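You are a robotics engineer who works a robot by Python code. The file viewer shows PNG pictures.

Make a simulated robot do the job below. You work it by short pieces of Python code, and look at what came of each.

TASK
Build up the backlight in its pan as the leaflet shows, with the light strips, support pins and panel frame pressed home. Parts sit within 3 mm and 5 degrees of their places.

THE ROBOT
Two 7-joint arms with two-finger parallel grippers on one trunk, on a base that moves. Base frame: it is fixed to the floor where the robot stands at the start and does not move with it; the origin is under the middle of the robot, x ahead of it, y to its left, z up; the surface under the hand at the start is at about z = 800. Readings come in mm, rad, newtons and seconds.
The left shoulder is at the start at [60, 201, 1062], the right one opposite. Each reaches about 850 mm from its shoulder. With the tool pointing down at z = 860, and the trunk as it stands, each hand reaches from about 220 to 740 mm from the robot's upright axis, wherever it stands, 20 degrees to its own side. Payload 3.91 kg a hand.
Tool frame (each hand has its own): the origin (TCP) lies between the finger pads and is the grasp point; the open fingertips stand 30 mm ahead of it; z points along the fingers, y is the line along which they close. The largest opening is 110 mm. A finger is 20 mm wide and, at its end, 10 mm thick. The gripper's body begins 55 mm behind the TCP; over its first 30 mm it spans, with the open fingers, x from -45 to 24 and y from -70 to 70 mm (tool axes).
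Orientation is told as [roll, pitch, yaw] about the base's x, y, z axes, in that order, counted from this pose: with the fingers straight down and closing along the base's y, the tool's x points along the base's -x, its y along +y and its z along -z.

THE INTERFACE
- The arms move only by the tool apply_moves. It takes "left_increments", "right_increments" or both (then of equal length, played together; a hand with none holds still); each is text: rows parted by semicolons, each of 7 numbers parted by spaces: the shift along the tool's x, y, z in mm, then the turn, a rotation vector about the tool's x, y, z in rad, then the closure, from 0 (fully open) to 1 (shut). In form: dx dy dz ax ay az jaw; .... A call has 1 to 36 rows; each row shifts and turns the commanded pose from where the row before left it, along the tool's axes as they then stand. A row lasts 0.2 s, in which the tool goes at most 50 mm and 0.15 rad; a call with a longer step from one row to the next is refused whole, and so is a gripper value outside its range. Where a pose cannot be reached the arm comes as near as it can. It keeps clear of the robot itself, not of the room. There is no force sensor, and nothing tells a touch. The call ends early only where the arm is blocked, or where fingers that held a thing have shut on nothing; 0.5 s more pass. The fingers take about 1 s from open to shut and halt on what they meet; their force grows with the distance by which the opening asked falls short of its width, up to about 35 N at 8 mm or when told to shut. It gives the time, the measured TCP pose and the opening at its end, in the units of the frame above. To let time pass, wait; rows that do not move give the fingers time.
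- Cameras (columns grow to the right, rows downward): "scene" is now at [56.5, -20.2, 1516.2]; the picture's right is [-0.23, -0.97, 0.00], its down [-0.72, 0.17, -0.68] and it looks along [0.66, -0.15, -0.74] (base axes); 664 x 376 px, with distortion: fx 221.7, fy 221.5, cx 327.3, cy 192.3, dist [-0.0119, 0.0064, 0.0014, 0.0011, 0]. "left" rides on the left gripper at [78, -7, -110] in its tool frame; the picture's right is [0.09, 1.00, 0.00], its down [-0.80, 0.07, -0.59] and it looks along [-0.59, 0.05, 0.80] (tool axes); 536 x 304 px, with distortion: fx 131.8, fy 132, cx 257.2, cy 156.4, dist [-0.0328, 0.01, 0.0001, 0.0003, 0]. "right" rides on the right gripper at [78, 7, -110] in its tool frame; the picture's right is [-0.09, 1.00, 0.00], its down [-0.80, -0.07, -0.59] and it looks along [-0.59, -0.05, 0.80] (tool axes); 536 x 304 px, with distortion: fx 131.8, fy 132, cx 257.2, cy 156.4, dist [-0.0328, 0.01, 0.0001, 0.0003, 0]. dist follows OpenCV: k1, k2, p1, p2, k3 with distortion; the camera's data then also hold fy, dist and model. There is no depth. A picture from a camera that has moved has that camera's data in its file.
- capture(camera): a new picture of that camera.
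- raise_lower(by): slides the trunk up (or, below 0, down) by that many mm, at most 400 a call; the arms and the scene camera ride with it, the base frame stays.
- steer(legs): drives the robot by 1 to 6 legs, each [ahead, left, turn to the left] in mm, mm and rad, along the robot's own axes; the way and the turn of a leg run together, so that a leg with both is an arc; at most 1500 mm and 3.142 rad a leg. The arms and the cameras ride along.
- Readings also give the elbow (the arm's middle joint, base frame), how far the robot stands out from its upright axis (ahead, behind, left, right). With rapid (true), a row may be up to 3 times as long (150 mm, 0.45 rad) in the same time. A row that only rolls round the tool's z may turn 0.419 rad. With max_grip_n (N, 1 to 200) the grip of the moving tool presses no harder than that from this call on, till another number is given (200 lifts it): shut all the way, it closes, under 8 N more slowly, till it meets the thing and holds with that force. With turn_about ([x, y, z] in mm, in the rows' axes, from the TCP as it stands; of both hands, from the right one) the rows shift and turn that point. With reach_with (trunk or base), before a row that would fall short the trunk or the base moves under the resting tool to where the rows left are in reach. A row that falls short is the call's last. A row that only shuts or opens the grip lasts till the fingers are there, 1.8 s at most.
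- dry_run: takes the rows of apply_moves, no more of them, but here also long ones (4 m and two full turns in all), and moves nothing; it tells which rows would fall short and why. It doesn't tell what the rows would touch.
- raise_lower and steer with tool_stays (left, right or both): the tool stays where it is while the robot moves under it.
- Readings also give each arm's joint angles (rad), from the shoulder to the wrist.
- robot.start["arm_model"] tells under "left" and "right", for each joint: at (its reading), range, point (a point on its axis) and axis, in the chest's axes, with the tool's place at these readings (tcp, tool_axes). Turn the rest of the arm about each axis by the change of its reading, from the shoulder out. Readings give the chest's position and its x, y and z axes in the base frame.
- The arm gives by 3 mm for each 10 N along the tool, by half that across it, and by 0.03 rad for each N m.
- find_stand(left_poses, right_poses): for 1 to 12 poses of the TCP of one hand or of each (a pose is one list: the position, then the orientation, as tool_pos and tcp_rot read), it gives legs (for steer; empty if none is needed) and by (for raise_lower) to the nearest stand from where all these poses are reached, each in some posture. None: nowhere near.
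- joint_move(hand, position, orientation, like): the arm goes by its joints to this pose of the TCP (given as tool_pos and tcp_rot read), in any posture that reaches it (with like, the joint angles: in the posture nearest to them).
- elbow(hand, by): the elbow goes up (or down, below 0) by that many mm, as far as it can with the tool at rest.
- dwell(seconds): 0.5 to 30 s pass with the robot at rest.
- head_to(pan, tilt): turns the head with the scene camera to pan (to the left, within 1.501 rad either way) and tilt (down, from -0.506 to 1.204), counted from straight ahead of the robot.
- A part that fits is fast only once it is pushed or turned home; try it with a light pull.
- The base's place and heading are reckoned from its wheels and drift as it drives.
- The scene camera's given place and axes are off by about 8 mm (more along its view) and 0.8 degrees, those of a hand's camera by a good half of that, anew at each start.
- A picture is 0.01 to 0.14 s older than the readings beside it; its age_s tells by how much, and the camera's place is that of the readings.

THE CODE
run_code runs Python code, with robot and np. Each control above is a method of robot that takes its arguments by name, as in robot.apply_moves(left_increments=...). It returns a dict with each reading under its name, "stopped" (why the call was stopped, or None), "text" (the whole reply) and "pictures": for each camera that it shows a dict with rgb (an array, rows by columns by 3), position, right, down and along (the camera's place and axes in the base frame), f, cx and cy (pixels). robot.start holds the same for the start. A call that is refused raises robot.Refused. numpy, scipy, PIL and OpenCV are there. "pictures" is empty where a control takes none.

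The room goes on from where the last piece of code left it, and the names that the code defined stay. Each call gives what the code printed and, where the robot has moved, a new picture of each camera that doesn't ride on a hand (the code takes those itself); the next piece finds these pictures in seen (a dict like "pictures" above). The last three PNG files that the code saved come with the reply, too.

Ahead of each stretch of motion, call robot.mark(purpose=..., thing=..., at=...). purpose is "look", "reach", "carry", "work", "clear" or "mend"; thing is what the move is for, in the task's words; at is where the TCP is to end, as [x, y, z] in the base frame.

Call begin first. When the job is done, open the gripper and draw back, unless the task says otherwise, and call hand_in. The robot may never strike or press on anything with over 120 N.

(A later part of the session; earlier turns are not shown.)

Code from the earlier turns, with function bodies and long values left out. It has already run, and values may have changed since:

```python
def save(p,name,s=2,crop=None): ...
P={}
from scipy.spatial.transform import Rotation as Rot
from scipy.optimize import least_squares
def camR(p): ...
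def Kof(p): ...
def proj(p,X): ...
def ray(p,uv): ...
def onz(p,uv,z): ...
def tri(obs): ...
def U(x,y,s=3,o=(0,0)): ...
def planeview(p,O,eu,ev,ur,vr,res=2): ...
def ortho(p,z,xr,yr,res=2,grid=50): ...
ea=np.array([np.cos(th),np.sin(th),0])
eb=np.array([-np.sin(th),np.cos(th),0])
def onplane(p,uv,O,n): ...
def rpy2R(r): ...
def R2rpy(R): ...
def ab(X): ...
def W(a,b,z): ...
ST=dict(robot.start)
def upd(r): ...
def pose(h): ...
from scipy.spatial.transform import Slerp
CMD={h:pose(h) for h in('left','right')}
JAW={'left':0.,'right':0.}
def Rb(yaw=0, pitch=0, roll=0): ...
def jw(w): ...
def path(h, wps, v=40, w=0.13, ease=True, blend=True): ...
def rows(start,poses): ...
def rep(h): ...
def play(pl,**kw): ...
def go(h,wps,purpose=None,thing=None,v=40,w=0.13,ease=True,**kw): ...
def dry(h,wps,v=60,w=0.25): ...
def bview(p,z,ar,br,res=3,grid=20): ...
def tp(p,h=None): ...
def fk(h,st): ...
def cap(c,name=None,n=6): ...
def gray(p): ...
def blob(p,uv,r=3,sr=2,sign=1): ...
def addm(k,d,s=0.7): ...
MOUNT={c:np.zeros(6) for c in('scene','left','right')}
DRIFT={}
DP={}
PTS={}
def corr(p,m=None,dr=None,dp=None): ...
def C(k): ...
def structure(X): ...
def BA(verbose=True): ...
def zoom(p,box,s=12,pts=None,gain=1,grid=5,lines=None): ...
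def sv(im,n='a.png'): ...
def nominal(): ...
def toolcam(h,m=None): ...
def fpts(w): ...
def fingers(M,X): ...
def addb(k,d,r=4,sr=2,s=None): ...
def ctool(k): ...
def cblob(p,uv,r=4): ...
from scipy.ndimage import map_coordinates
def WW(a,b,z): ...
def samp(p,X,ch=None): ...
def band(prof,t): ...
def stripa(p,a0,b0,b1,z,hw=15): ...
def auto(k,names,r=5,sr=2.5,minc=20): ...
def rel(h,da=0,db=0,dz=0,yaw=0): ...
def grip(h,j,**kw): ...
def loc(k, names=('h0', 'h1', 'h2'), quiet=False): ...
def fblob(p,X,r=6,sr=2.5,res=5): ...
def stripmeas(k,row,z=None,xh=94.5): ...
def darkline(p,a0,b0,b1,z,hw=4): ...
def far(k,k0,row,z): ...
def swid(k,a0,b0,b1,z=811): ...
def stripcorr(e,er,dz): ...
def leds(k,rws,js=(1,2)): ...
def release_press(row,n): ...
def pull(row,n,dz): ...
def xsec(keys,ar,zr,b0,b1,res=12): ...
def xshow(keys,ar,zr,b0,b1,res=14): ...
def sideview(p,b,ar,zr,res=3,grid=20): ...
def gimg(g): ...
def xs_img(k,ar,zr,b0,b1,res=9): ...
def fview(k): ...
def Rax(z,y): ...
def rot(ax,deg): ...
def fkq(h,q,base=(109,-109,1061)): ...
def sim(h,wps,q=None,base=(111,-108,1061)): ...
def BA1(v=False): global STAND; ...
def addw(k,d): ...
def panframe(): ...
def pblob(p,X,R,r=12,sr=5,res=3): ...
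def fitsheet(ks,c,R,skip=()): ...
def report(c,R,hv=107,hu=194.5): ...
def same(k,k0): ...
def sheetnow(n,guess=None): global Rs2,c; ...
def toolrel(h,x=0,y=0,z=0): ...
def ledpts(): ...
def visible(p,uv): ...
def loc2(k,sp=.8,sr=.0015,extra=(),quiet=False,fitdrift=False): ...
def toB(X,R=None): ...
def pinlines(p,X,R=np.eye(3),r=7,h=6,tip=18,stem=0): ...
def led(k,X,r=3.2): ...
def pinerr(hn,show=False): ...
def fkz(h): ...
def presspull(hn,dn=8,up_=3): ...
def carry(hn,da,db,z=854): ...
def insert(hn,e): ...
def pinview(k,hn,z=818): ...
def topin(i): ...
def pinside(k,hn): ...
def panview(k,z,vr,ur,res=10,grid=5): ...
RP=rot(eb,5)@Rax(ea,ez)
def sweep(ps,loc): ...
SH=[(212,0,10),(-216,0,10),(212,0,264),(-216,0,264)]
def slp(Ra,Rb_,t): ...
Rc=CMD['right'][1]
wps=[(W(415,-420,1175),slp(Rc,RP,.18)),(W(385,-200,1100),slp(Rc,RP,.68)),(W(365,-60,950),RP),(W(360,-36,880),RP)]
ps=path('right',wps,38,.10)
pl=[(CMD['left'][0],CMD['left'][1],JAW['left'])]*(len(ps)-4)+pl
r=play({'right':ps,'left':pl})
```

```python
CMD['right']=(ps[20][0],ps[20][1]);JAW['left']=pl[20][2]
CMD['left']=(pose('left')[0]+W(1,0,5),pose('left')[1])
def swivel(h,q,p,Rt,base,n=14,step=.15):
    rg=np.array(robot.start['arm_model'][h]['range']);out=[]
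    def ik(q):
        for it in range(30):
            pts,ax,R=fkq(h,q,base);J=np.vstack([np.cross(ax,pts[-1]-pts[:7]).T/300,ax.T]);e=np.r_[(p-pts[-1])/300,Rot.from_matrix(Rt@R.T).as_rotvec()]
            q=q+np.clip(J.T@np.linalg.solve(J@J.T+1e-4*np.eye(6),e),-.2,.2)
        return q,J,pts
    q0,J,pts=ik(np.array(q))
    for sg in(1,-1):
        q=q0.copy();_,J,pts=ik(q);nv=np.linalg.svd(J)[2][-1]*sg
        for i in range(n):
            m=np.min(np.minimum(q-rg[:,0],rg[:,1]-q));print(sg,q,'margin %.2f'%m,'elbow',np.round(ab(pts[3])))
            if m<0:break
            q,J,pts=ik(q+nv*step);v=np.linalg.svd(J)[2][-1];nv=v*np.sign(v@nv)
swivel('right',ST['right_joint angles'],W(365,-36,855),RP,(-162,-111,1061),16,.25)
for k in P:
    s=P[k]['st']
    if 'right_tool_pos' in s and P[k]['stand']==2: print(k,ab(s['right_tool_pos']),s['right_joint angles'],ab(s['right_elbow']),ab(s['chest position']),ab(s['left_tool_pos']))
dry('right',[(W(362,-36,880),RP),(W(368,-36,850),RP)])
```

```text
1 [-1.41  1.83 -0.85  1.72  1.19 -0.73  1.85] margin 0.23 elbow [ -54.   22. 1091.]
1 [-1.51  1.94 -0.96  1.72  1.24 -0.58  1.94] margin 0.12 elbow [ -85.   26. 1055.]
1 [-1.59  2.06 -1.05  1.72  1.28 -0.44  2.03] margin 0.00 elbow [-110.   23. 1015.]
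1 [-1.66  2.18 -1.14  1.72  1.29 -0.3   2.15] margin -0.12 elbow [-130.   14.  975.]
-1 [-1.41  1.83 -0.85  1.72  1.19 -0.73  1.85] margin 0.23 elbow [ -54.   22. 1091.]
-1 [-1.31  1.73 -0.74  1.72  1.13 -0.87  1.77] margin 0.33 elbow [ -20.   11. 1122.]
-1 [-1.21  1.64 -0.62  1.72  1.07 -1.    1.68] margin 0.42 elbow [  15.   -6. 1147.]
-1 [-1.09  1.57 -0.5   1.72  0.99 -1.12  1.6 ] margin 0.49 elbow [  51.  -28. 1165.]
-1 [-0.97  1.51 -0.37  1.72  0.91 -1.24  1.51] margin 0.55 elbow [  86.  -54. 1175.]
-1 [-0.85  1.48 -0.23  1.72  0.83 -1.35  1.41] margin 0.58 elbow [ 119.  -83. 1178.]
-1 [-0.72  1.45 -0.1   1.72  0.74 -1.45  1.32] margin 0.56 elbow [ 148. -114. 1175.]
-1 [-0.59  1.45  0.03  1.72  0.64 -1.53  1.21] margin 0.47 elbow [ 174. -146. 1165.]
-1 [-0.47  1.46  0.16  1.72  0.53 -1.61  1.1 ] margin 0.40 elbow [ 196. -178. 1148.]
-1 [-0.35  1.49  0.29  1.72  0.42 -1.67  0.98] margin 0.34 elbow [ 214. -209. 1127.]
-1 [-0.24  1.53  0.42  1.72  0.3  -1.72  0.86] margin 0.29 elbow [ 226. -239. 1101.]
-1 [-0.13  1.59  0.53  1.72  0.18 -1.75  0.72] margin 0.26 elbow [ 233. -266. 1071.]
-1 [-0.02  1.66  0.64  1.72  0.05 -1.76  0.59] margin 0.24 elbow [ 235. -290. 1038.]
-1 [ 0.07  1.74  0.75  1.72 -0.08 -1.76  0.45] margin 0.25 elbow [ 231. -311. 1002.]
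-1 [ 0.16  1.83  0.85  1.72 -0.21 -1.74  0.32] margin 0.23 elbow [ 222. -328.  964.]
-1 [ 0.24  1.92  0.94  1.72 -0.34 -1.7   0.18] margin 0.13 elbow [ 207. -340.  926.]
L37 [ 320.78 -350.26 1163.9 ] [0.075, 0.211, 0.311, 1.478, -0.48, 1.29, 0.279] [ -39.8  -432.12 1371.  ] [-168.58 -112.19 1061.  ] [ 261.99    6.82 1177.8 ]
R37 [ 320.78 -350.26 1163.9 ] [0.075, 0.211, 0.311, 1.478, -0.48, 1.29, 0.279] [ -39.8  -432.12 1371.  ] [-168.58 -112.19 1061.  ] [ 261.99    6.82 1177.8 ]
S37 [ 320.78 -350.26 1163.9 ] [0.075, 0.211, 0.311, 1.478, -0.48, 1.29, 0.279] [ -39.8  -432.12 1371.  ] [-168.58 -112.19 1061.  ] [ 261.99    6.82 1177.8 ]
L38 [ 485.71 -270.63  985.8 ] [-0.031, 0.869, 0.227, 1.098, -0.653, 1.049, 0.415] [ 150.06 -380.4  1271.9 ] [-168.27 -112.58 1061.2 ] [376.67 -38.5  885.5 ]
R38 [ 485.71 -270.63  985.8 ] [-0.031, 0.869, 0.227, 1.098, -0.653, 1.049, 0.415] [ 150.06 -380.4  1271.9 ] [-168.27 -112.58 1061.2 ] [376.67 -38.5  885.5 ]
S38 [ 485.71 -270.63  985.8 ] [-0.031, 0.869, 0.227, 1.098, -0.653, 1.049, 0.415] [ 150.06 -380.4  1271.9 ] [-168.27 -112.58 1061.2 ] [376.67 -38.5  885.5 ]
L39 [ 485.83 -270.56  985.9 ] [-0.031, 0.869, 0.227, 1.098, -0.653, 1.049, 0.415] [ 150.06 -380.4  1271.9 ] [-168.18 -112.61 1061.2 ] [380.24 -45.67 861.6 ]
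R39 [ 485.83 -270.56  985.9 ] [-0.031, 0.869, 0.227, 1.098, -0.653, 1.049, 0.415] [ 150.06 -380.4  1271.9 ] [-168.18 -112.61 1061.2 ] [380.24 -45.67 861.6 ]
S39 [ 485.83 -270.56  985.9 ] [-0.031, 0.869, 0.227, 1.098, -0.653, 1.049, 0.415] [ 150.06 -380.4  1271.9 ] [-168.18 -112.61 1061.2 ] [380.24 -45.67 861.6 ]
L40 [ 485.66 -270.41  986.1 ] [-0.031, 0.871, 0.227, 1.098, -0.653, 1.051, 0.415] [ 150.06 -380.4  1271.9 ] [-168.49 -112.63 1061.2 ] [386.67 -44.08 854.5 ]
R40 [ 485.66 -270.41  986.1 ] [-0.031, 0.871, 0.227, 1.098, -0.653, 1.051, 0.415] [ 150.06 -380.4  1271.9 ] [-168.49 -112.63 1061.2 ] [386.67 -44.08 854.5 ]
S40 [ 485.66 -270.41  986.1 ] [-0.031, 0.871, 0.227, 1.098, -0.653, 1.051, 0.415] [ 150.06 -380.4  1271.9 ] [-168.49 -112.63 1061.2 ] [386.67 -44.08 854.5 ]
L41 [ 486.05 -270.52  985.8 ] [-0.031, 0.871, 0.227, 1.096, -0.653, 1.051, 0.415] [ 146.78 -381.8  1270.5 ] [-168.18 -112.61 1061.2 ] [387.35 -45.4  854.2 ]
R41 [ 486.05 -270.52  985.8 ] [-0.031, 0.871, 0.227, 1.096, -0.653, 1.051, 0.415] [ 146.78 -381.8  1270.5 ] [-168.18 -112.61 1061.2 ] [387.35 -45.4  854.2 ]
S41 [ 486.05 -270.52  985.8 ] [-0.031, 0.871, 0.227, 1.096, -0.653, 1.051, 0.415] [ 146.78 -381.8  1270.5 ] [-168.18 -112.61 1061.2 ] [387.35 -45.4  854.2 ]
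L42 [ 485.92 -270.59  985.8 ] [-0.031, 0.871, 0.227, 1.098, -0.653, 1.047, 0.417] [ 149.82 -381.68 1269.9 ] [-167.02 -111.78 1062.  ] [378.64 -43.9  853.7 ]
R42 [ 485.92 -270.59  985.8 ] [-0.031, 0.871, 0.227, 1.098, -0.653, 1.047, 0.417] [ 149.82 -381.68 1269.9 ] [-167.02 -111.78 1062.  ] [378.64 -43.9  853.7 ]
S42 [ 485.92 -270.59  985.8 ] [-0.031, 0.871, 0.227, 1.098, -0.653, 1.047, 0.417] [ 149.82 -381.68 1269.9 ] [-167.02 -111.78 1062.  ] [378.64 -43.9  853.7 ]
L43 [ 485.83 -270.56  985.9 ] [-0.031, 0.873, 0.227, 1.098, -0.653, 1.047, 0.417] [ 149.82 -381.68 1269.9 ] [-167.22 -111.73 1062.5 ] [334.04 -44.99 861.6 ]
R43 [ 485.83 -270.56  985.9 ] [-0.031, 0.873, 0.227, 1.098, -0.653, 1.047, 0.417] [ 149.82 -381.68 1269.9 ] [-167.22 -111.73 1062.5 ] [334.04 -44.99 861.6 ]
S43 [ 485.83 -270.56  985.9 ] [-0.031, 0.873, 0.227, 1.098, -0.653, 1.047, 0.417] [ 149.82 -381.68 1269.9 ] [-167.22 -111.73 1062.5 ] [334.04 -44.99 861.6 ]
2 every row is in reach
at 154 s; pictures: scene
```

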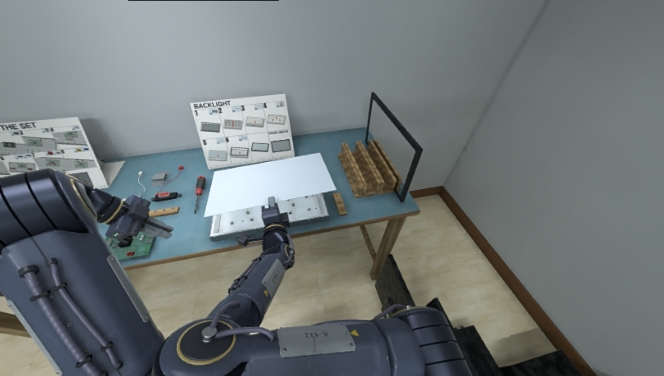

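```python
swivel('right',ST['right_joint angles'],CMD['right'][0],CMD['right'][1],(-162,-111,1061),10,.25)
sim('left',[(W(490,125,945),rot(ea,-5)@Rb(-90))],base=(-162,-111,1061))
```

```text
1 [-1.44  1.53 -0.98  1.96  0.81 -0.67  1.97] margin 0.53 elbow [ -62.   -1. 1189.]
1 [-1.51  1.63 -1.07  1.96  0.75 -0.58  2.14] margin 0.42 elbow [ -83.   12. 1156.]
1 [-1.55  1.73 -1.15  1.96  0.67 -0.5   2.31] margin 0.33 elbow [ -99.   21. 1124.]
1 [-1.59  1.82 -1.22  1.96  0.57 -0.44  2.49] margin 0.24 elbow [-111.   25. 1095.]
1 [-1.62  1.9  -1.27  1.96  0.45 -0.4   2.68] margin 0.16 elbow [-120.   26. 1069.]
1 [-1.64  1.97 -1.32  1.96  0.31 -0.37  2.87] margin 0.09 elbow [-126.   25. 1046.]
1 [-1.65  2.03 -1.36  1.96  0.18 -0.35  3.07] margin -0.06 elbow [-130.   23. 1025.]
-1 [-1.44  1.53 -0.98  1.96  0.81 -0.67  1.97] margin 0.53 elbow [ -62.   -1. 1189.]
-1 [-1.36  1.42 -0.88  1.96  0.83 -0.78  1.83] margin 0.63 elbow [ -36.  -20. 1220.]
-1 [-1.27  1.33 -0.76  1.96  0.84 -0.88  1.7 ] margin 0.69 elbow [  -7.  -44. 1245.]
-1 [-1.16  1.24 -0.62  1.96  0.82 -0.99  1.58] margin 0.69 elbow [  23.  -72. 1264.]
-1 [-1.04  1.17 -0.48  1.96  0.8  -1.09  1.46] margin 0.69 elbow [  52. -101. 1277.]
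-1 [-0.92  1.12 -0.34  1.96  0.76 -1.19  1.36] margin 0.69 elbow [  81. -132. 1282.]
-1 [-0.79  1.09 -0.18  1.96  0.72 -1.28  1.25] margin 0.69 elbow [ 109. -163. 1281.]
-1 [-0.65  1.08 -0.03  1.96  0.67 -1.36  1.15] margin 0.65 elbow [ 134. -194. 1273.]
-1 [-0.52  1.09  0.12  1.96  0.61 -1.44  1.05] margin 0.57 elbow [ 157. -224. 1261.]
-1 [-0.38  1.11  0.28  1.96  0.55 -1.51  0.94] margin 0.50 elbow [ 178. -253. 1242.]
left [-0.26  1.17 -0.9   0.75  0.56  1.39 -1.85] margin 0.62 elbow [ 195.18   63.56 1212.7 ] wrist [ 490.12  142.98 1149.21] err 0.0
at 154 s; pictures: none, as the robot has not moved
```

```python
robot.mark(purpose='carry',thing='diffuser plate',at=[float(x) for x in W(360,-36,880)])
r=robot.elbow(hand='right',by=85);upd(r);rep('right');rep('left');print(ab(ST['right_elbow']))
def dry2(pl):
    n=max(len(v) for v in pl.values());r=robot.dry_run(**{h+'_increments':rows(CMD[h],pl[h]+[pl[h][-1]]*(n-len(pl[h]))) for h in pl});print(n,r['text'])
def fakecam(h,p,R):
    tc=toolcam(h);q=dict(tc);q['position']=p+R@tc['position']
    for k in('right','down','along'):q[k]=R@tc[k]
    return q
pc,pR=panframe()
def PV(v,u,z): return np.r_[(pc+pR[:,0]*v+pR[:,1]*u)[:2],z]
for yaw,tilt,ca,cz in[(0,8,385,1050),(-30,8,385,1040),(-45,0,420,1040),(-60,0,450,1040),(-90,0,490,1040)]:
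    R=rot(eb,-tilt)@Rb(yaw);p=W(ca,182,cz)-R@toolcam('left')['position'];q=fakecam('left',p,R)
    print(yaw,ab(p),[np.round(proj(q,PV(v,219,833))) for v in(-132,0,132)])
    dry2({'right':path('right',[(W(362,-36,880),RP)],38,.1),'left':path('left',[(p,R,0)],40,.12)})
```

```text
right abz [359.33 -68.43 963.  ] err [-7.17  2.05  0.64] rot err deg [-0.32 -0.49 -0.36] w 1.3 q [-1.171, 1.229, -0.59, 1.969, 0.852, -1.019, 1.536] chest [-127.4, -148.7, 1061.0] t 155.2 stopped None
left abz [325.59 245.7  982.8 ] err [-1.22 -0.04 -4.9 ] rot err deg [-0.06  0.   -0.  ] w 10.1 q [-0.056, 0.696, -0.846, 1.344, 0.628, 1.445, -2.396] chest [-127.4, -148.7, 1061.0] t 155.2 stopped None
[  19.18  -75.23 1270.  ]
0 [479.36 185.26 942.86] [array([261.,  12.]), array([253., 118.]), array([250., 167.])]
15 every row is in reach
-30 [470.56 145.56 931.62] [array([241.,  17.]), array([279., 117.]), array([296., 164.])]
11 every row is in reach
-45 [477.84 128.78 920.77] [array([229.,  20.]), array([291., 110.]), array([325., 162.])]
9 every row is in reach
-60 [492.09 115.62 920.77] [array([198.,  10.]), array([288.,  87.]), array([343., 136.])]
8 every row is in reach
-90 [493.26 103.46 920.77] [array([162.,  52.]), array([267.,  62.]), array([364.,  74.])]
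7 every row is in reach
at 155 s; pictures: scene
```

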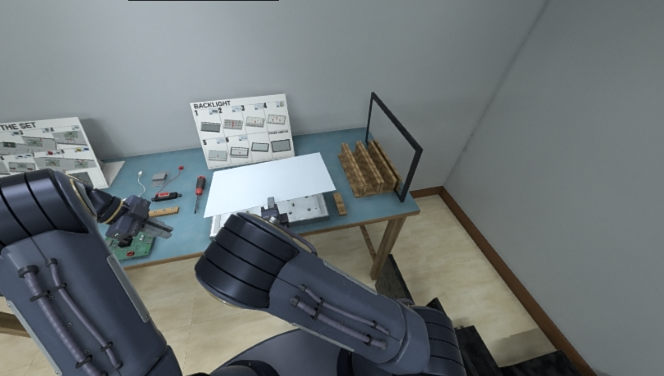

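```python
ps=path('right',[(W(366,-36,880),RP)],30,.1)
pl=path('left',[(W(490,108,940),Rb(-80),0.)],40,.12)
pl=[(CMD['left'][0],CMD['left'][1],JAW['left'])]*2+pl
robot.mark(purpose='carry',thing='diffuser plate',at=[float(x) for x in ps[-1][0]])
r=play({'right':ps,'left':pl});print([l for l in r['text'].split('\n') if 'row' in l or 'elbow' in l])
cap('scene','S86');cap('right','R86');cap('left','L86')
save(P['S86'],'s.png',2);save(P['R86'],'r.png',2);save(P['L86'],'l.png',3)
```

```text
right abz [361.78 -34.2  881.  ] err [-4.22  1.8   1.  ] rot err deg [-0.12 -0.2  -0.46] w 1.3 q [-1.131, 1.494, -0.497, 1.763, 1.009, -1.108, 1.557] chest [-127.0, -148.5, 1061.2] t 157.7 stopped None
left abz [487.52 106.66 933.8 ] err [-2.48 -1.34 -6.2 ] rot err deg [ 0.23  0.33 -0.09] w 110.0 q [-0.302, 1.145, -0.787, 0.824, 0.361, 1.304, -1.571] chest [-127.0, -148.5, 1061.2] t 157.7 stopped None
['left_elbow: [167.3, 100.4, 1225.3]', 'right_elbow: [45.6, -24.7, 1190.9]']
at 158 s; pictures: scene, s.png, r.png, l.png
```

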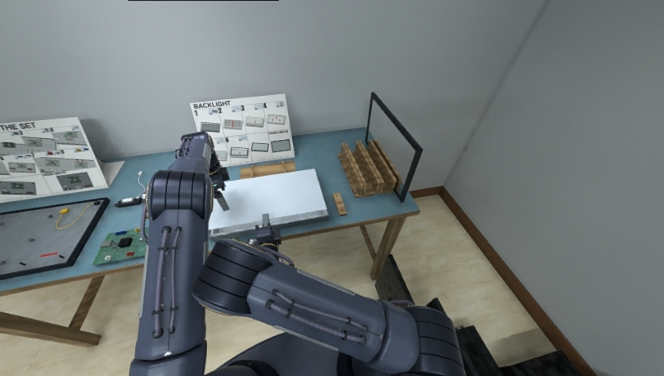

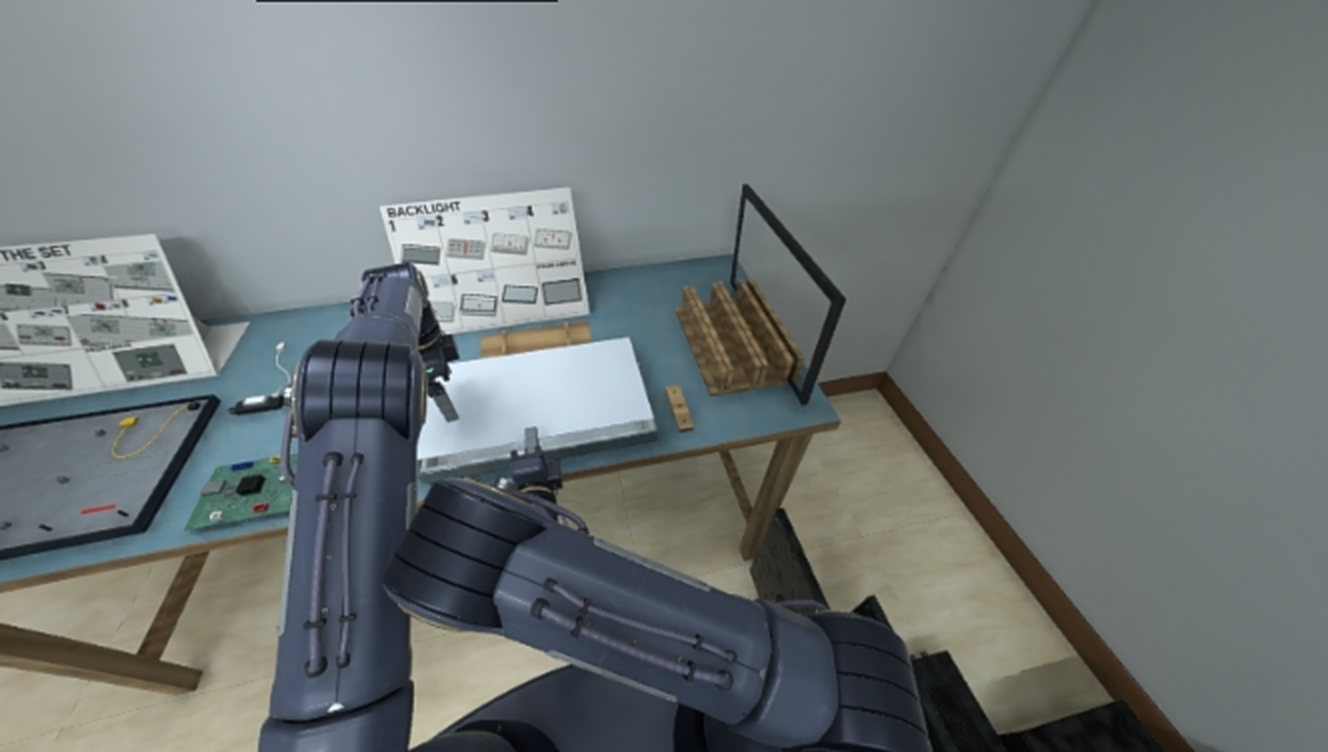

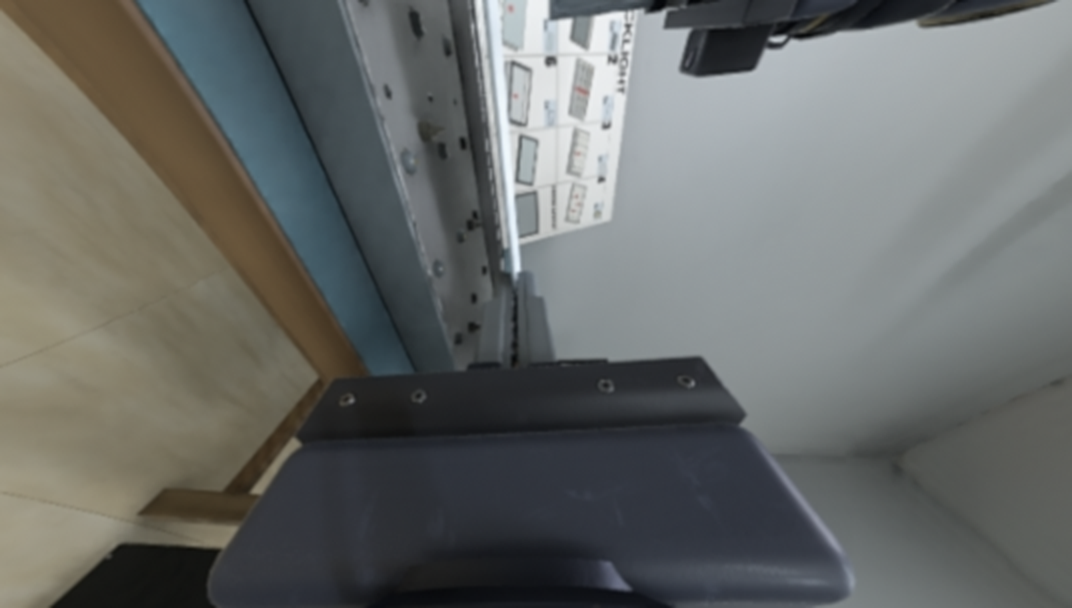

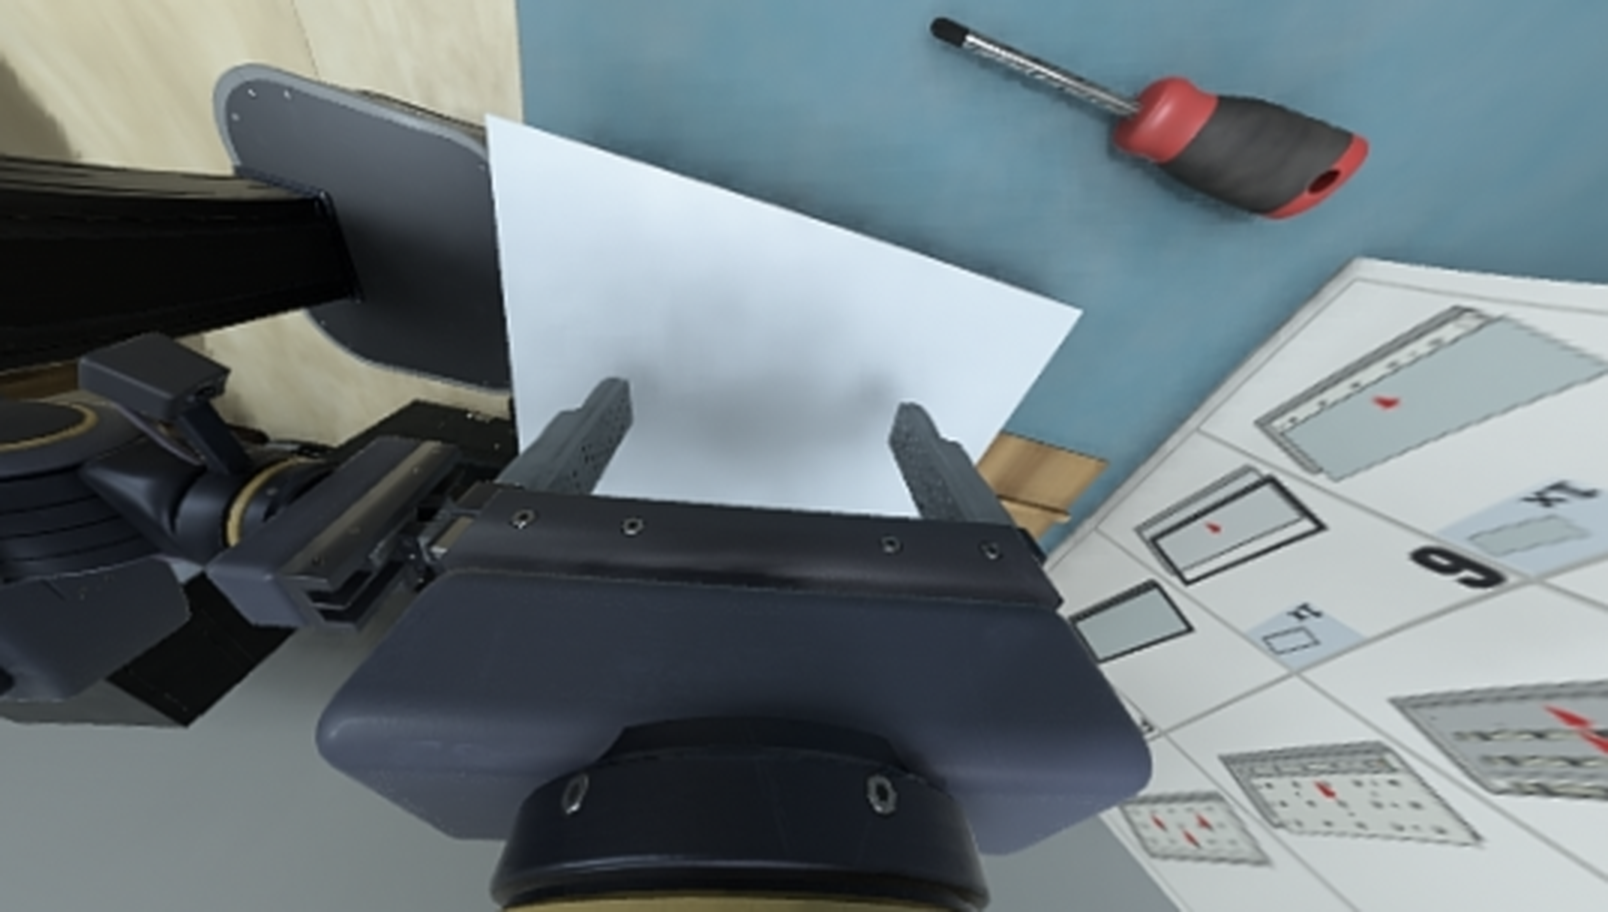

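```python
print({k:ab(v) for k,v in PTS.items()});print(DRIFT,MOUNT)
sv(panview('S84',833,(-160,160),(-260,260),3,20),'a.png');sv(panview('L84',833,(-160,160),(-260,260),3,20),'b.png');sv(panview('R84',833,(-160,160),(-260,260),3,20),'c.png')
```

```text
{'cfl': array([630.63, 179.3 , 830.96]), 'cfr': array([ 632.57, -255.48,  828.12]), 'cnl': array([372.56, 179.45, 831.33]), 'cnr': array([ 373.42, -256.  ,  828.52]), 'h0': array([467.12,  52.66, 808.69]), 'h1': array([537.4 , -37.1 , 808.68]), 'h2': array([ 467.65, -127.27,  808.68]), 'pl0': array([432.04,  72.44, 810.47]), 'pl1': array([502.15,  72.64, 810.46]), 'pl2': array([572.3 ,  72.84, 810.45]), 'pr0': array([ 432.86, -216.54,  810.45]), 'pr1': array([ 502.98, -216.35,  810.46]), 'pr2': array([ 573.11, -216.16,  810.46]), 'rbn': array([ 414.59, -422.52,  811.98]), 'red': array([823.18, 375.64, 807.64]), 'rtf': array([ 803.11, -423.18, 1024.06]), 'rtn': array([ 414.61, -425.03, 1023.94]), 'tc': array([ 340.82, -633.71,  798.65]), 'tip': array([514.59, 261.99, 807.68]), 'lf1': array([838.14,  19.95, 889.05]), 'lf2': array([836.79, -69.54, 883.42]), 'lf3': array([812.02, -46.26, 842.82]), 'rk1': array([655.07,  93.63, 799.66]), 'sl0': array([669.15,  73.65, 812.9 ]), 'sl1': array([709.31,  73.85, 812.9 ]), 'sl2': array([749.42,  74.03, 812.89]), 'led0': array([669.89,  38.95, 823.18]), 'led1': array([712.89,  38.29, 812.8 ]), 'led2': array([754.81,  38.39, 811.15]), 'plug0': array([669.23, 140.43, 811.45]), 'plug1': array([710.35, 140.03, 812.33]), 'plug2': array([753.42, 141.76, 807.47]), 'sr0': array([ 665.65, -211.16,  817.92]), 'hr11': array([ 533.71, -423.19,  917.88]), 'hr12': array([ 608.48, -422.49,  918.34]), 'hr13': array([ 683.55, -422.97,  918.04]), 'hr22': array([ 608.75, -423.79,  988.15]), 'hr23': array([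 683.52, -422.62,  988.6 ]), 'hrp': array([ 608.75, -422.92,  953.36]), 'pin0': array([ 397.63, -317.33,  820.62]), 'pin1': array([ 437.68, -317.74,  819.14]), 'pin2': array([ 478.06, -317.37,  820.02])}
{0: array([ 0.18, -0.72,  0.  ]), 2: array([-3.24,  1.12,  0.01]), 3: array([-5.62, -1.77,  0.01]), 4: array([-5.62, -1.77,  0.01])} {'scene': array([10.54,  3.64, -9.28, -0.01,  0.  , -0.  ]), 'left': array([ 3.91,  5.26, -7.1 ,  0.  , -0.  , -0.01]), 'right': array([-1.31, -2.51, -1.77,  0.  ,  0.  ,  0.  ])}
at 158 s; pictures: a.png, b.png, c.png
```

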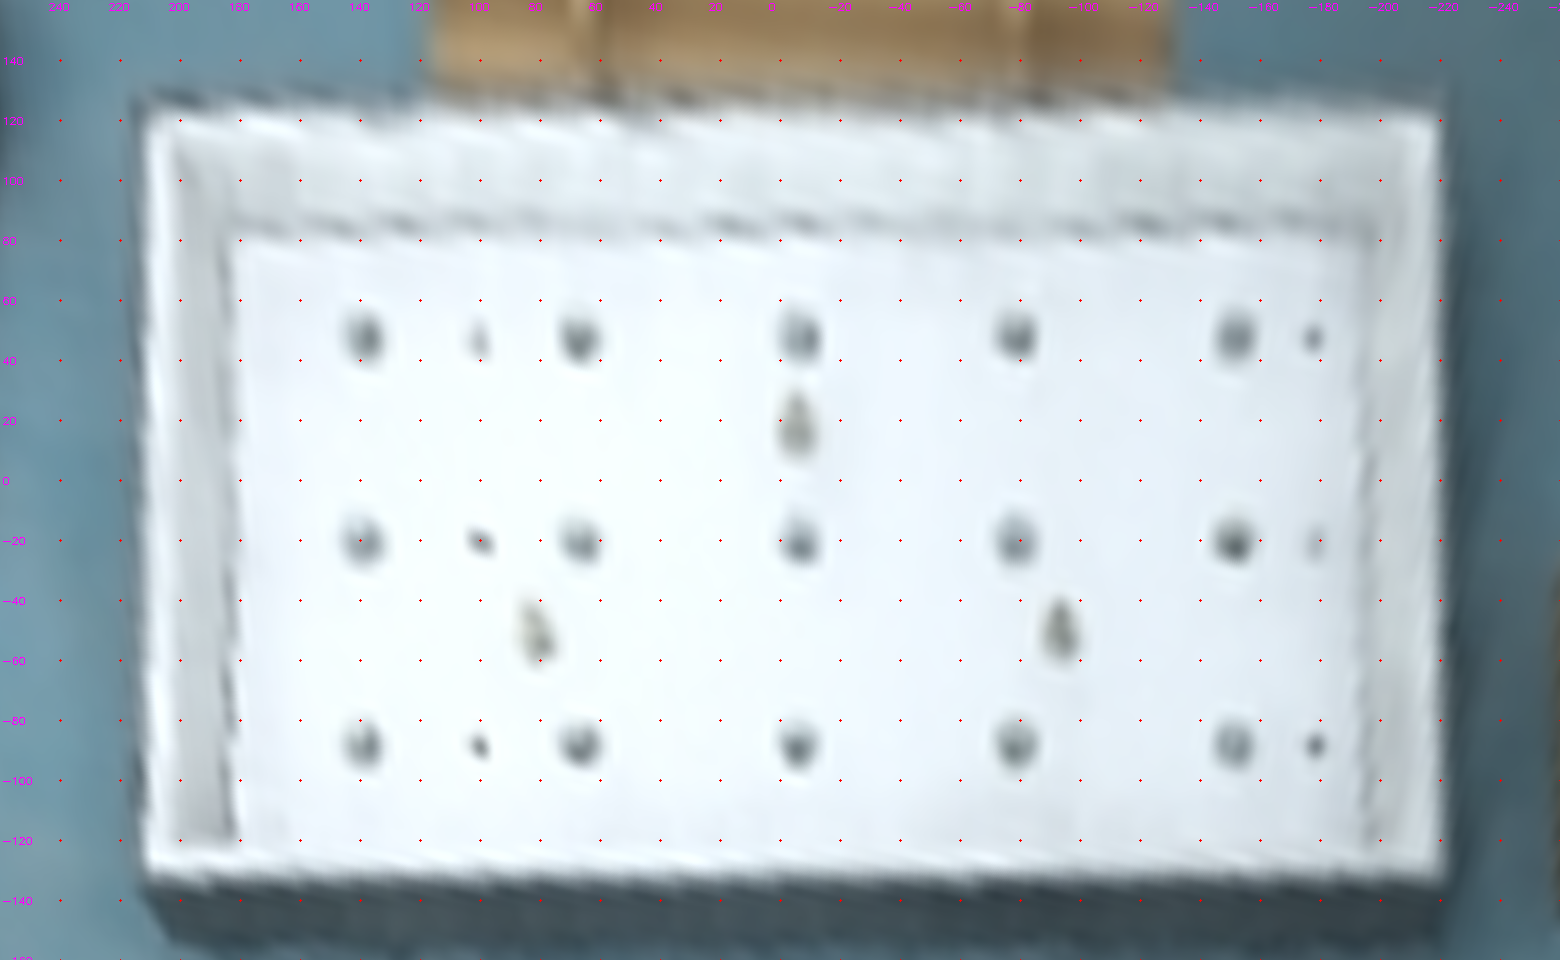

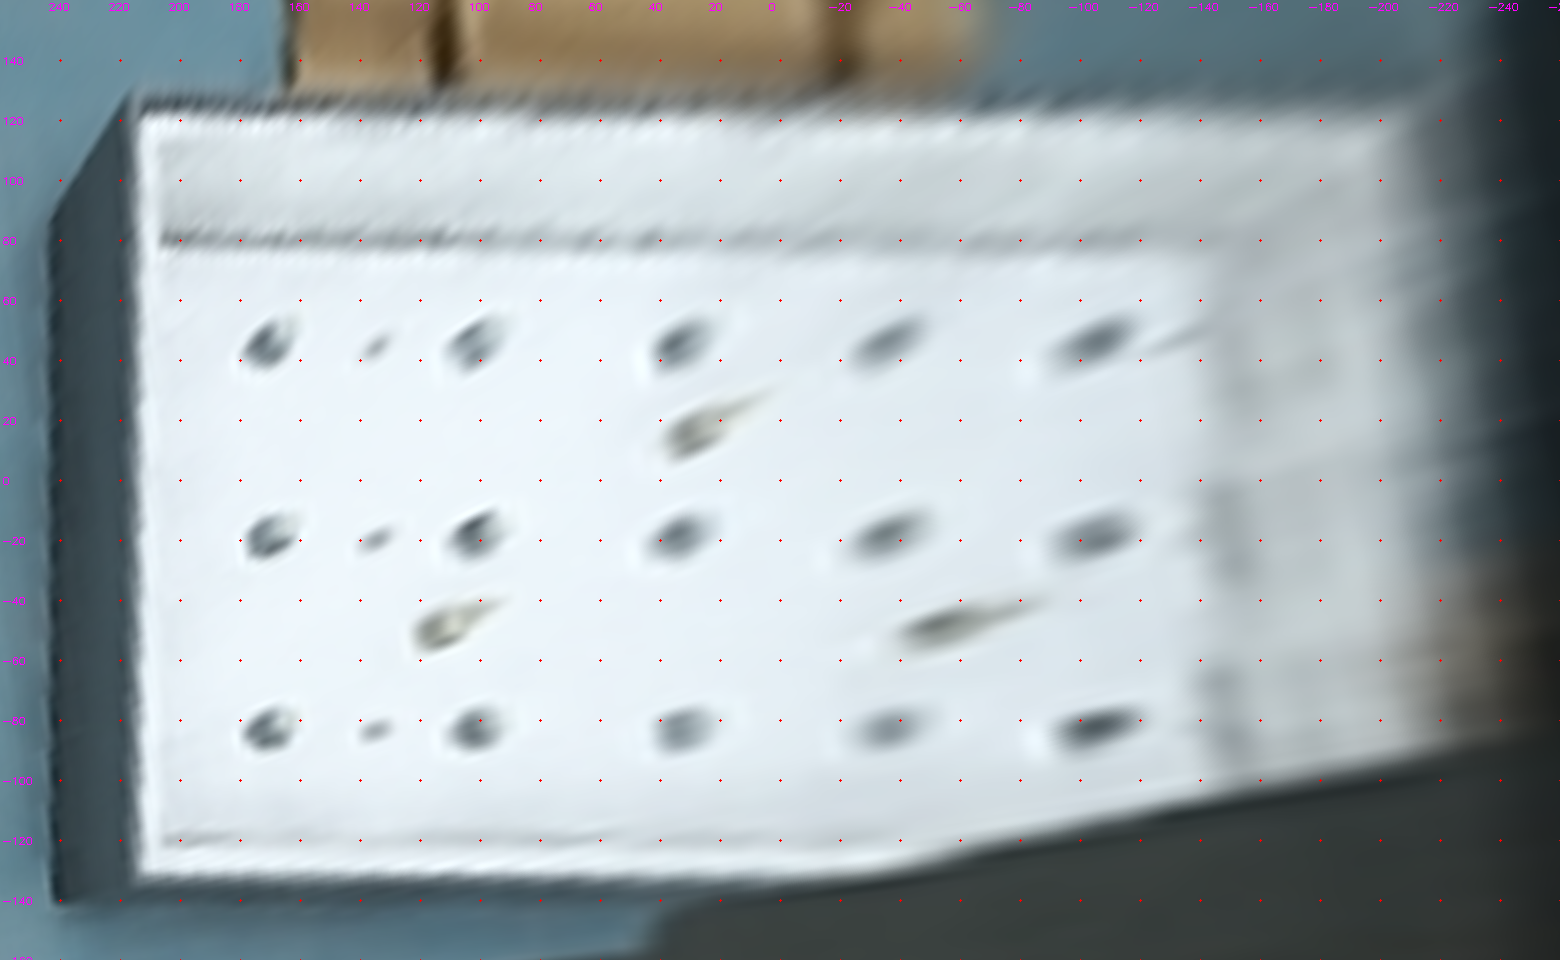

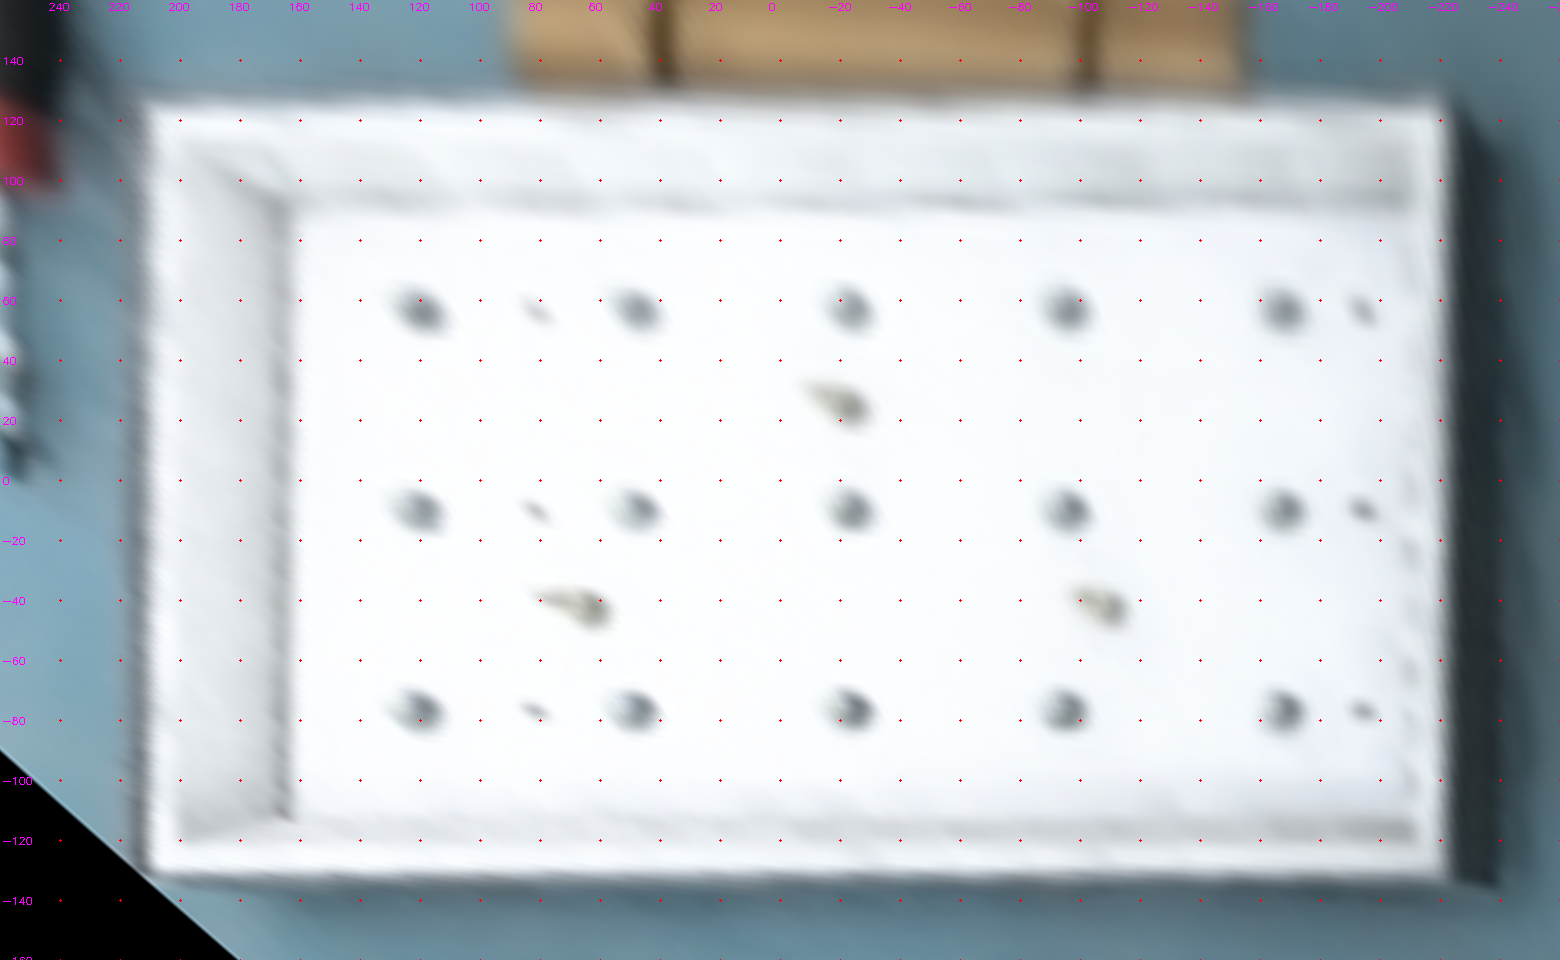

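```python
DRIFT[4]=DRIFT[3]+np.r_[W(3.2,3.8,0)[:2],0]
def edgepts(k,X0,X1,Xin,sign=1,n=30,w=4,t0=.05,t1=.95,minc=4,ch=None):
    # sign=+1: brighter on the side of Xin
    p=C(k);g=gray(p) if ch is None else p['f32']@np.array(ch,np.float32);out=[]
    for t in np.linspace(t0,t1,n):
        X=X0+(X1-X0)*t;uv=proj(p,X);d=proj(p,X+(X1-X0)*.01)-uv;d/=np.linalg.norm(d);nn=np.array([-d[1],d[0]])
        if (proj(p,X+(Xin-X)*.02)-uv)@nn<0: nn=-nn
        s=np.arange(-w-1,w+1.01,.1);q=uv+s[:,None,None]*nn+np.linspace(-1.5,1.5,5)[None,:,None]*d
        if q.min()<0 or q[...,0].max()>g.shape[1]-1 or q[...,1].max()>g.shape[0]-1: continue
        pr=map_coordinates(g,[q[...,1],q[...,0]],order=1).mean(1);gr=np.gradient(pr,s)*sign;i=10+gr[10:-10].argmax()
        if gr[i]<minc: continue
        ww=np.maximum(gr-.4*gr[i],0)*(np.abs(s-s[i])<1.6);out.append(uv+nn*(ww*s).sum()/ww.sum())
    return np.array(out).reshape(-1,2)
def lineres(p,uv,X0,X1):
    d=np.atleast_2d(ray(p,uv));n=np.cross(X0-p['position'],X1-p['position']);n/=np.linalg.norm(n);return (d@n)/np.linalg.norm(d,axis=1)*p['f']
def rect(x,hv,hu):
    R=pR@Rot.from_rotvec(np.radians(x[3:6])).as_matrix();c=PV(*x[:3])
    return c,R,{n:c+R@[sv_*hv,su*hu,0] for n,(sv_,su) in dict(nl=(-1,1),fl=(1,1),fr=(1,-1),nr=(-1,-1)).items()}
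def vu(X): return np.r_[((X-pc)@pR)[:2],X[2]]
def fitrect(x0,E,hv,hu,sign=1,sig=(20,20,20,3,3,3,1.5,1.5),ws=(6,3,2)):
    x0=np.r_[x0,0,0][:8].astype(float);x=x0.copy()
    for w in ws:
        c,R,K=rect(x,hv+x[6],hu+x[7]);O=[(C(k),e,edgepts(k,K[e[:2]],K[e[2:]],c,sign,30,w,t0,t1)) for k,e,t0,t1 in E];O=[o for o in O if len(o[2])]
        def f(x):
            c,R,K=rect(x,hv+x[6],hu+x[7]);return np.concatenate([lineres(p,uv,K[e[:2]],K[e[2:]])/.5 for p,e,uv in O]+[(x-x0)/np.array(sig)])
        x=least_squares(f,x,loss='soft_l1').x
    c,R,K=rect(x,hv+x[6],hu+x[7]);print('x',x,{n:vu(X) for n,X in K.items()})
    print([(p['cam'][0],e,len(uv),round(np.median(lineres(p,uv,K[e[:2]],K[e[2:]])),2),round(np.std(lineres(p,uv,K[e[:2]],K[e[2:]])),2)) for p,e,uv in O]);return x
def ED(n): return [('L%d'%n,'nlfl',.03,.97),('L%d'%n,'nlnr',.01,.3),('L%d'%n,'flfr',.01,.25),('S%d'%n,'frfl',.02,.7),('S%d'%n,'frnr',.05,.95),('S%d'%n,'nrnl',.02,.45),('S%d'%n,'nrnl',.55,.95)]
pt,Rt=ctool('R86');print(vu(pt),vu(pt+Rt@[-2,0,137]),vu(C('L86')['position']))
xs=fitrect([-3,8,866,0,6,0],ED(86),127,214)
```

```text
[-143.97    9.83  881.5 ] [ -7.48   7.16 869.83] [ -34.54  227.79 1052.52]
x [ -8.16   6.56 870.79  -0.17   4.94  -0.07  -0.99   1.2 ] {'nl': array([-133.46,  221.93,  880.99]), 'fl': array([117.62, 221.58, 859.29]), 'fr': array([ 117.13, -208.82,  860.6 ]), 'nr': array([-133.95, -208.47,  882.3 ])}
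[('l', 'nlfl', 30, np.float64(-0.01), np.float64(0.07)), ('l', 'nlnr', 30, np.float64(0.02), np.float64(0.1)), ('l', 'flfr', 27, np.float64(0.02), np.float64(0.03)), ('s', 'frfl', 30, np.float64(0.03), np.float64(0.1)), ('s', 'frnr', 30, np.float64(-0.02), np.float64(0.06)), ('s', 'nrnl', 30, np.float64(-0.03), np.float64(0.16)), ('s', 'nrnl', 30, np.float64(-0.0), np.float64(0.16))]
at 158 s; pictures: none, as the robot has not moved
```

```python
r=go('right',[rel('right',6.5,-7.5,-20)],'carry','diffuser plate',v=10);print([l for l in r['text'].split('\n') if 'row' in l or 'elbow' in l])
def caps(n):
    cap('scene','S%d'%n);cap('right','R%d'%n);cap('left','L%d'%n)
caps(87)
xs=fitrect(np.r_[xs[:6]+[6.5,-7.5,-20,0,0,0]],ED(87),127,214,ws=(2,1.5,1.5))
sv(panview('L87',833,(-150,150),(150,240),5,10),'a.png');sv(panview('L87',833,(80,150),(170,235),12,5),'b.png');sv(zoom(P['R87'],(200,0,300,150),6),'c.png')
```

```text
right abz [367.2  -41.76 861.8 ] err [-5.3   1.74  1.8 ] rot err deg [-0.12 -0.2  -0.46] w 1.3 q [-1.03, 1.511, -0.424, 1.733, 0.948, -1.192, 1.538] chest [-126.9, -148.6, 1060.7] t 158.9 stopped None
['left_elbow: [167.3, 100.4, 1225.3]', 'right_elbow: [80.3, -30.1, 1177.8]']
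x [ -3.33   0.07 851.65  -0.16   4.63  -0.11  -1.55   1.04] {'nl': array([-128.  ,  215.36,  861.14]), 'fl': array([122.08, 214.86, 840.91]), 'fr': array([ 121.33, -215.22,  842.16]), 'nr': array([-128.74, -214.72,  862.39])}
[('l', 'nlfl', 30, np.float64(0.04), np.float64(0.14)), ('l', 'nlnr', 30, np.float64(-0.04), np.float64(0.41)), ('l', 'flfr', 25, np.float64(0.03), np.float64(0.04)), ('s', 'frfl', 30, np.float64(0.05), np.float64(0.09)), ('s', 'frnr', 30, np.float64(-0.0), np.float64(0.06)), ('s', 'nrnl', 30, np.float64(-0.08), np.float64(0.1)), ('s', 'nrnl', 30, np.float64(-0.03), np.float64(0.64))]
at 159 s; pictures: scene, a.png, b.png, c.png
```

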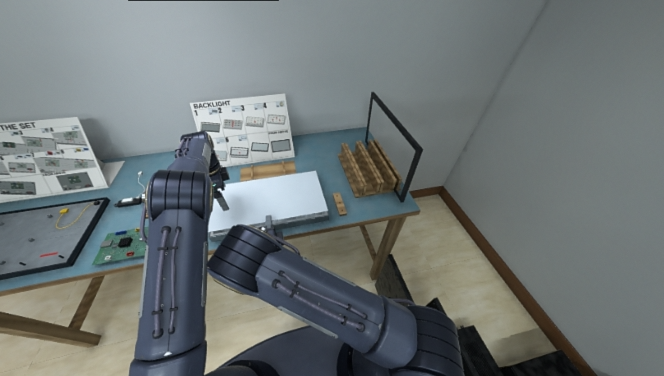

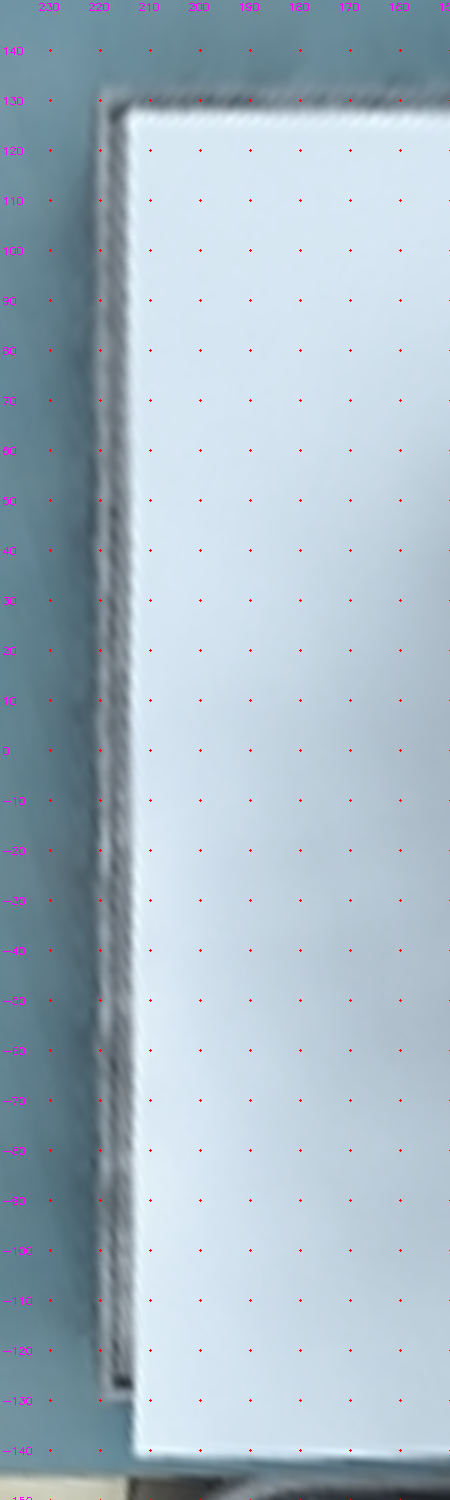

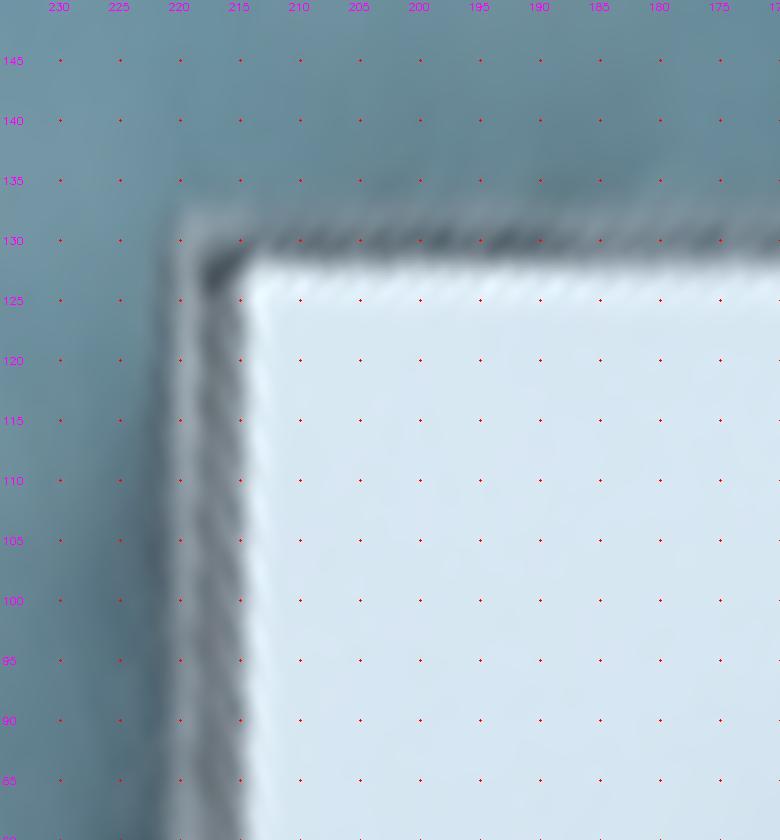

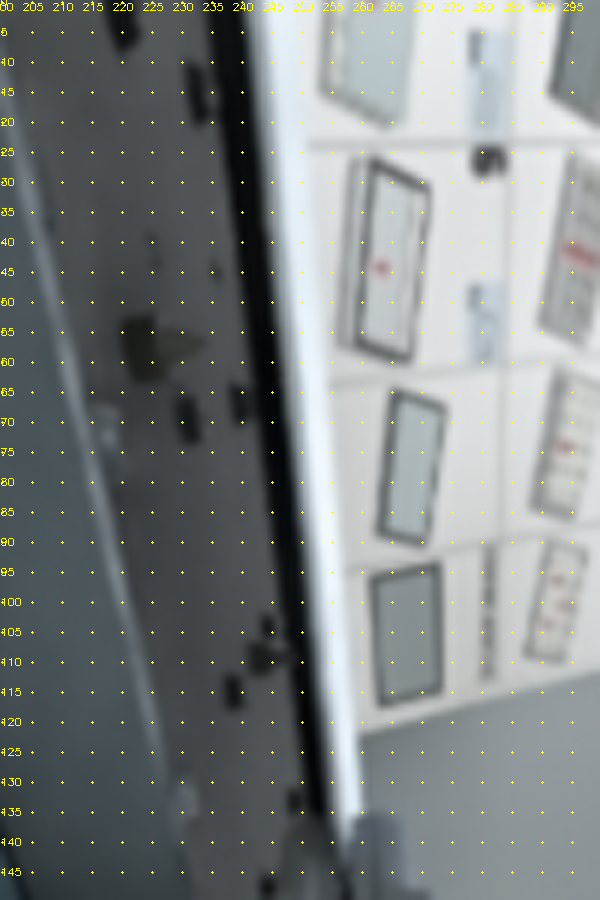

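```python
p_,R_=rel('right',5.5,-.3,0)
r=go('right',[(p_,rot(eb,2.6)@R_)],'carry','diffuser plate',v=3,w=.02);print([l for l in r['text'].split('\n') if 'row' in l or 'elbow' in l])
caps(88)
DP['L87']=np.r_[W(-1.1,-1,0),0,0,0];same('L88','L87')
xs=fitrect(np.r_[xs[:6]+[4,-1,-5,0,2.3,0]],ED(88),126,213.5,ws=(2,1.5,1.5))
sv(panview('L88',833,(-150,150),(150,240),5,10),'a.png');sv(panview('L88',833,(80,150),(100,235),10,5),'b.png');sv(zoom(P['R88'],(180,60,300,200),7),'c.png')
```

```text
right abz [372.94 -42.37 862.4 ] err [-5.06  1.43  2.4 ] rot err deg [-0.18 -0.85 -0.51] w 1.3 q [-1.018, 1.489, -0.426, 1.735, 0.932, -1.152, 1.524] chest [-127.2, -148.7, 1060.7] t 160.1 stopped None
['left_elbow: [171.7, 96.0, 1224.9]', 'right_elbow: [85.4, -32.2, 1185.0]']
x [ -0.29  -1.5  851.38  -0.45   5.42   0.04  -2.07   0.99] {'nl': array([-123.91,  212.94,  861.4 ]), 'fl': array([122.84, 213.04, 838.  ]), 'fr': array([ 123.33, -215.93,  841.36]), 'nr': array([-123.42, -216.03,  864.76])}
[('l', 'nlfl', 30, np.float64(0.0), np.float64(0.26)), ('l', 'nlnr', 27, np.float64(-0.02), np.float64(0.15)), ('l', 'flfr', 25, np.float64(0.03), np.float64(0.04)), ('s', 'frfl', 30, np.float64(0.06), np.float64(0.1)), ('s', 'frnr', 30, np.float64(-0.02), np.float64(0.05)), ('s', 'nrnl', 30, np.float64(-0.11), np.float64(0.09)), ('s', 'nrnl', 25, np.float64(0.07), np.float64(0.73))]
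at 160 s; pictures: scene, a.png, b.png, c.png
```

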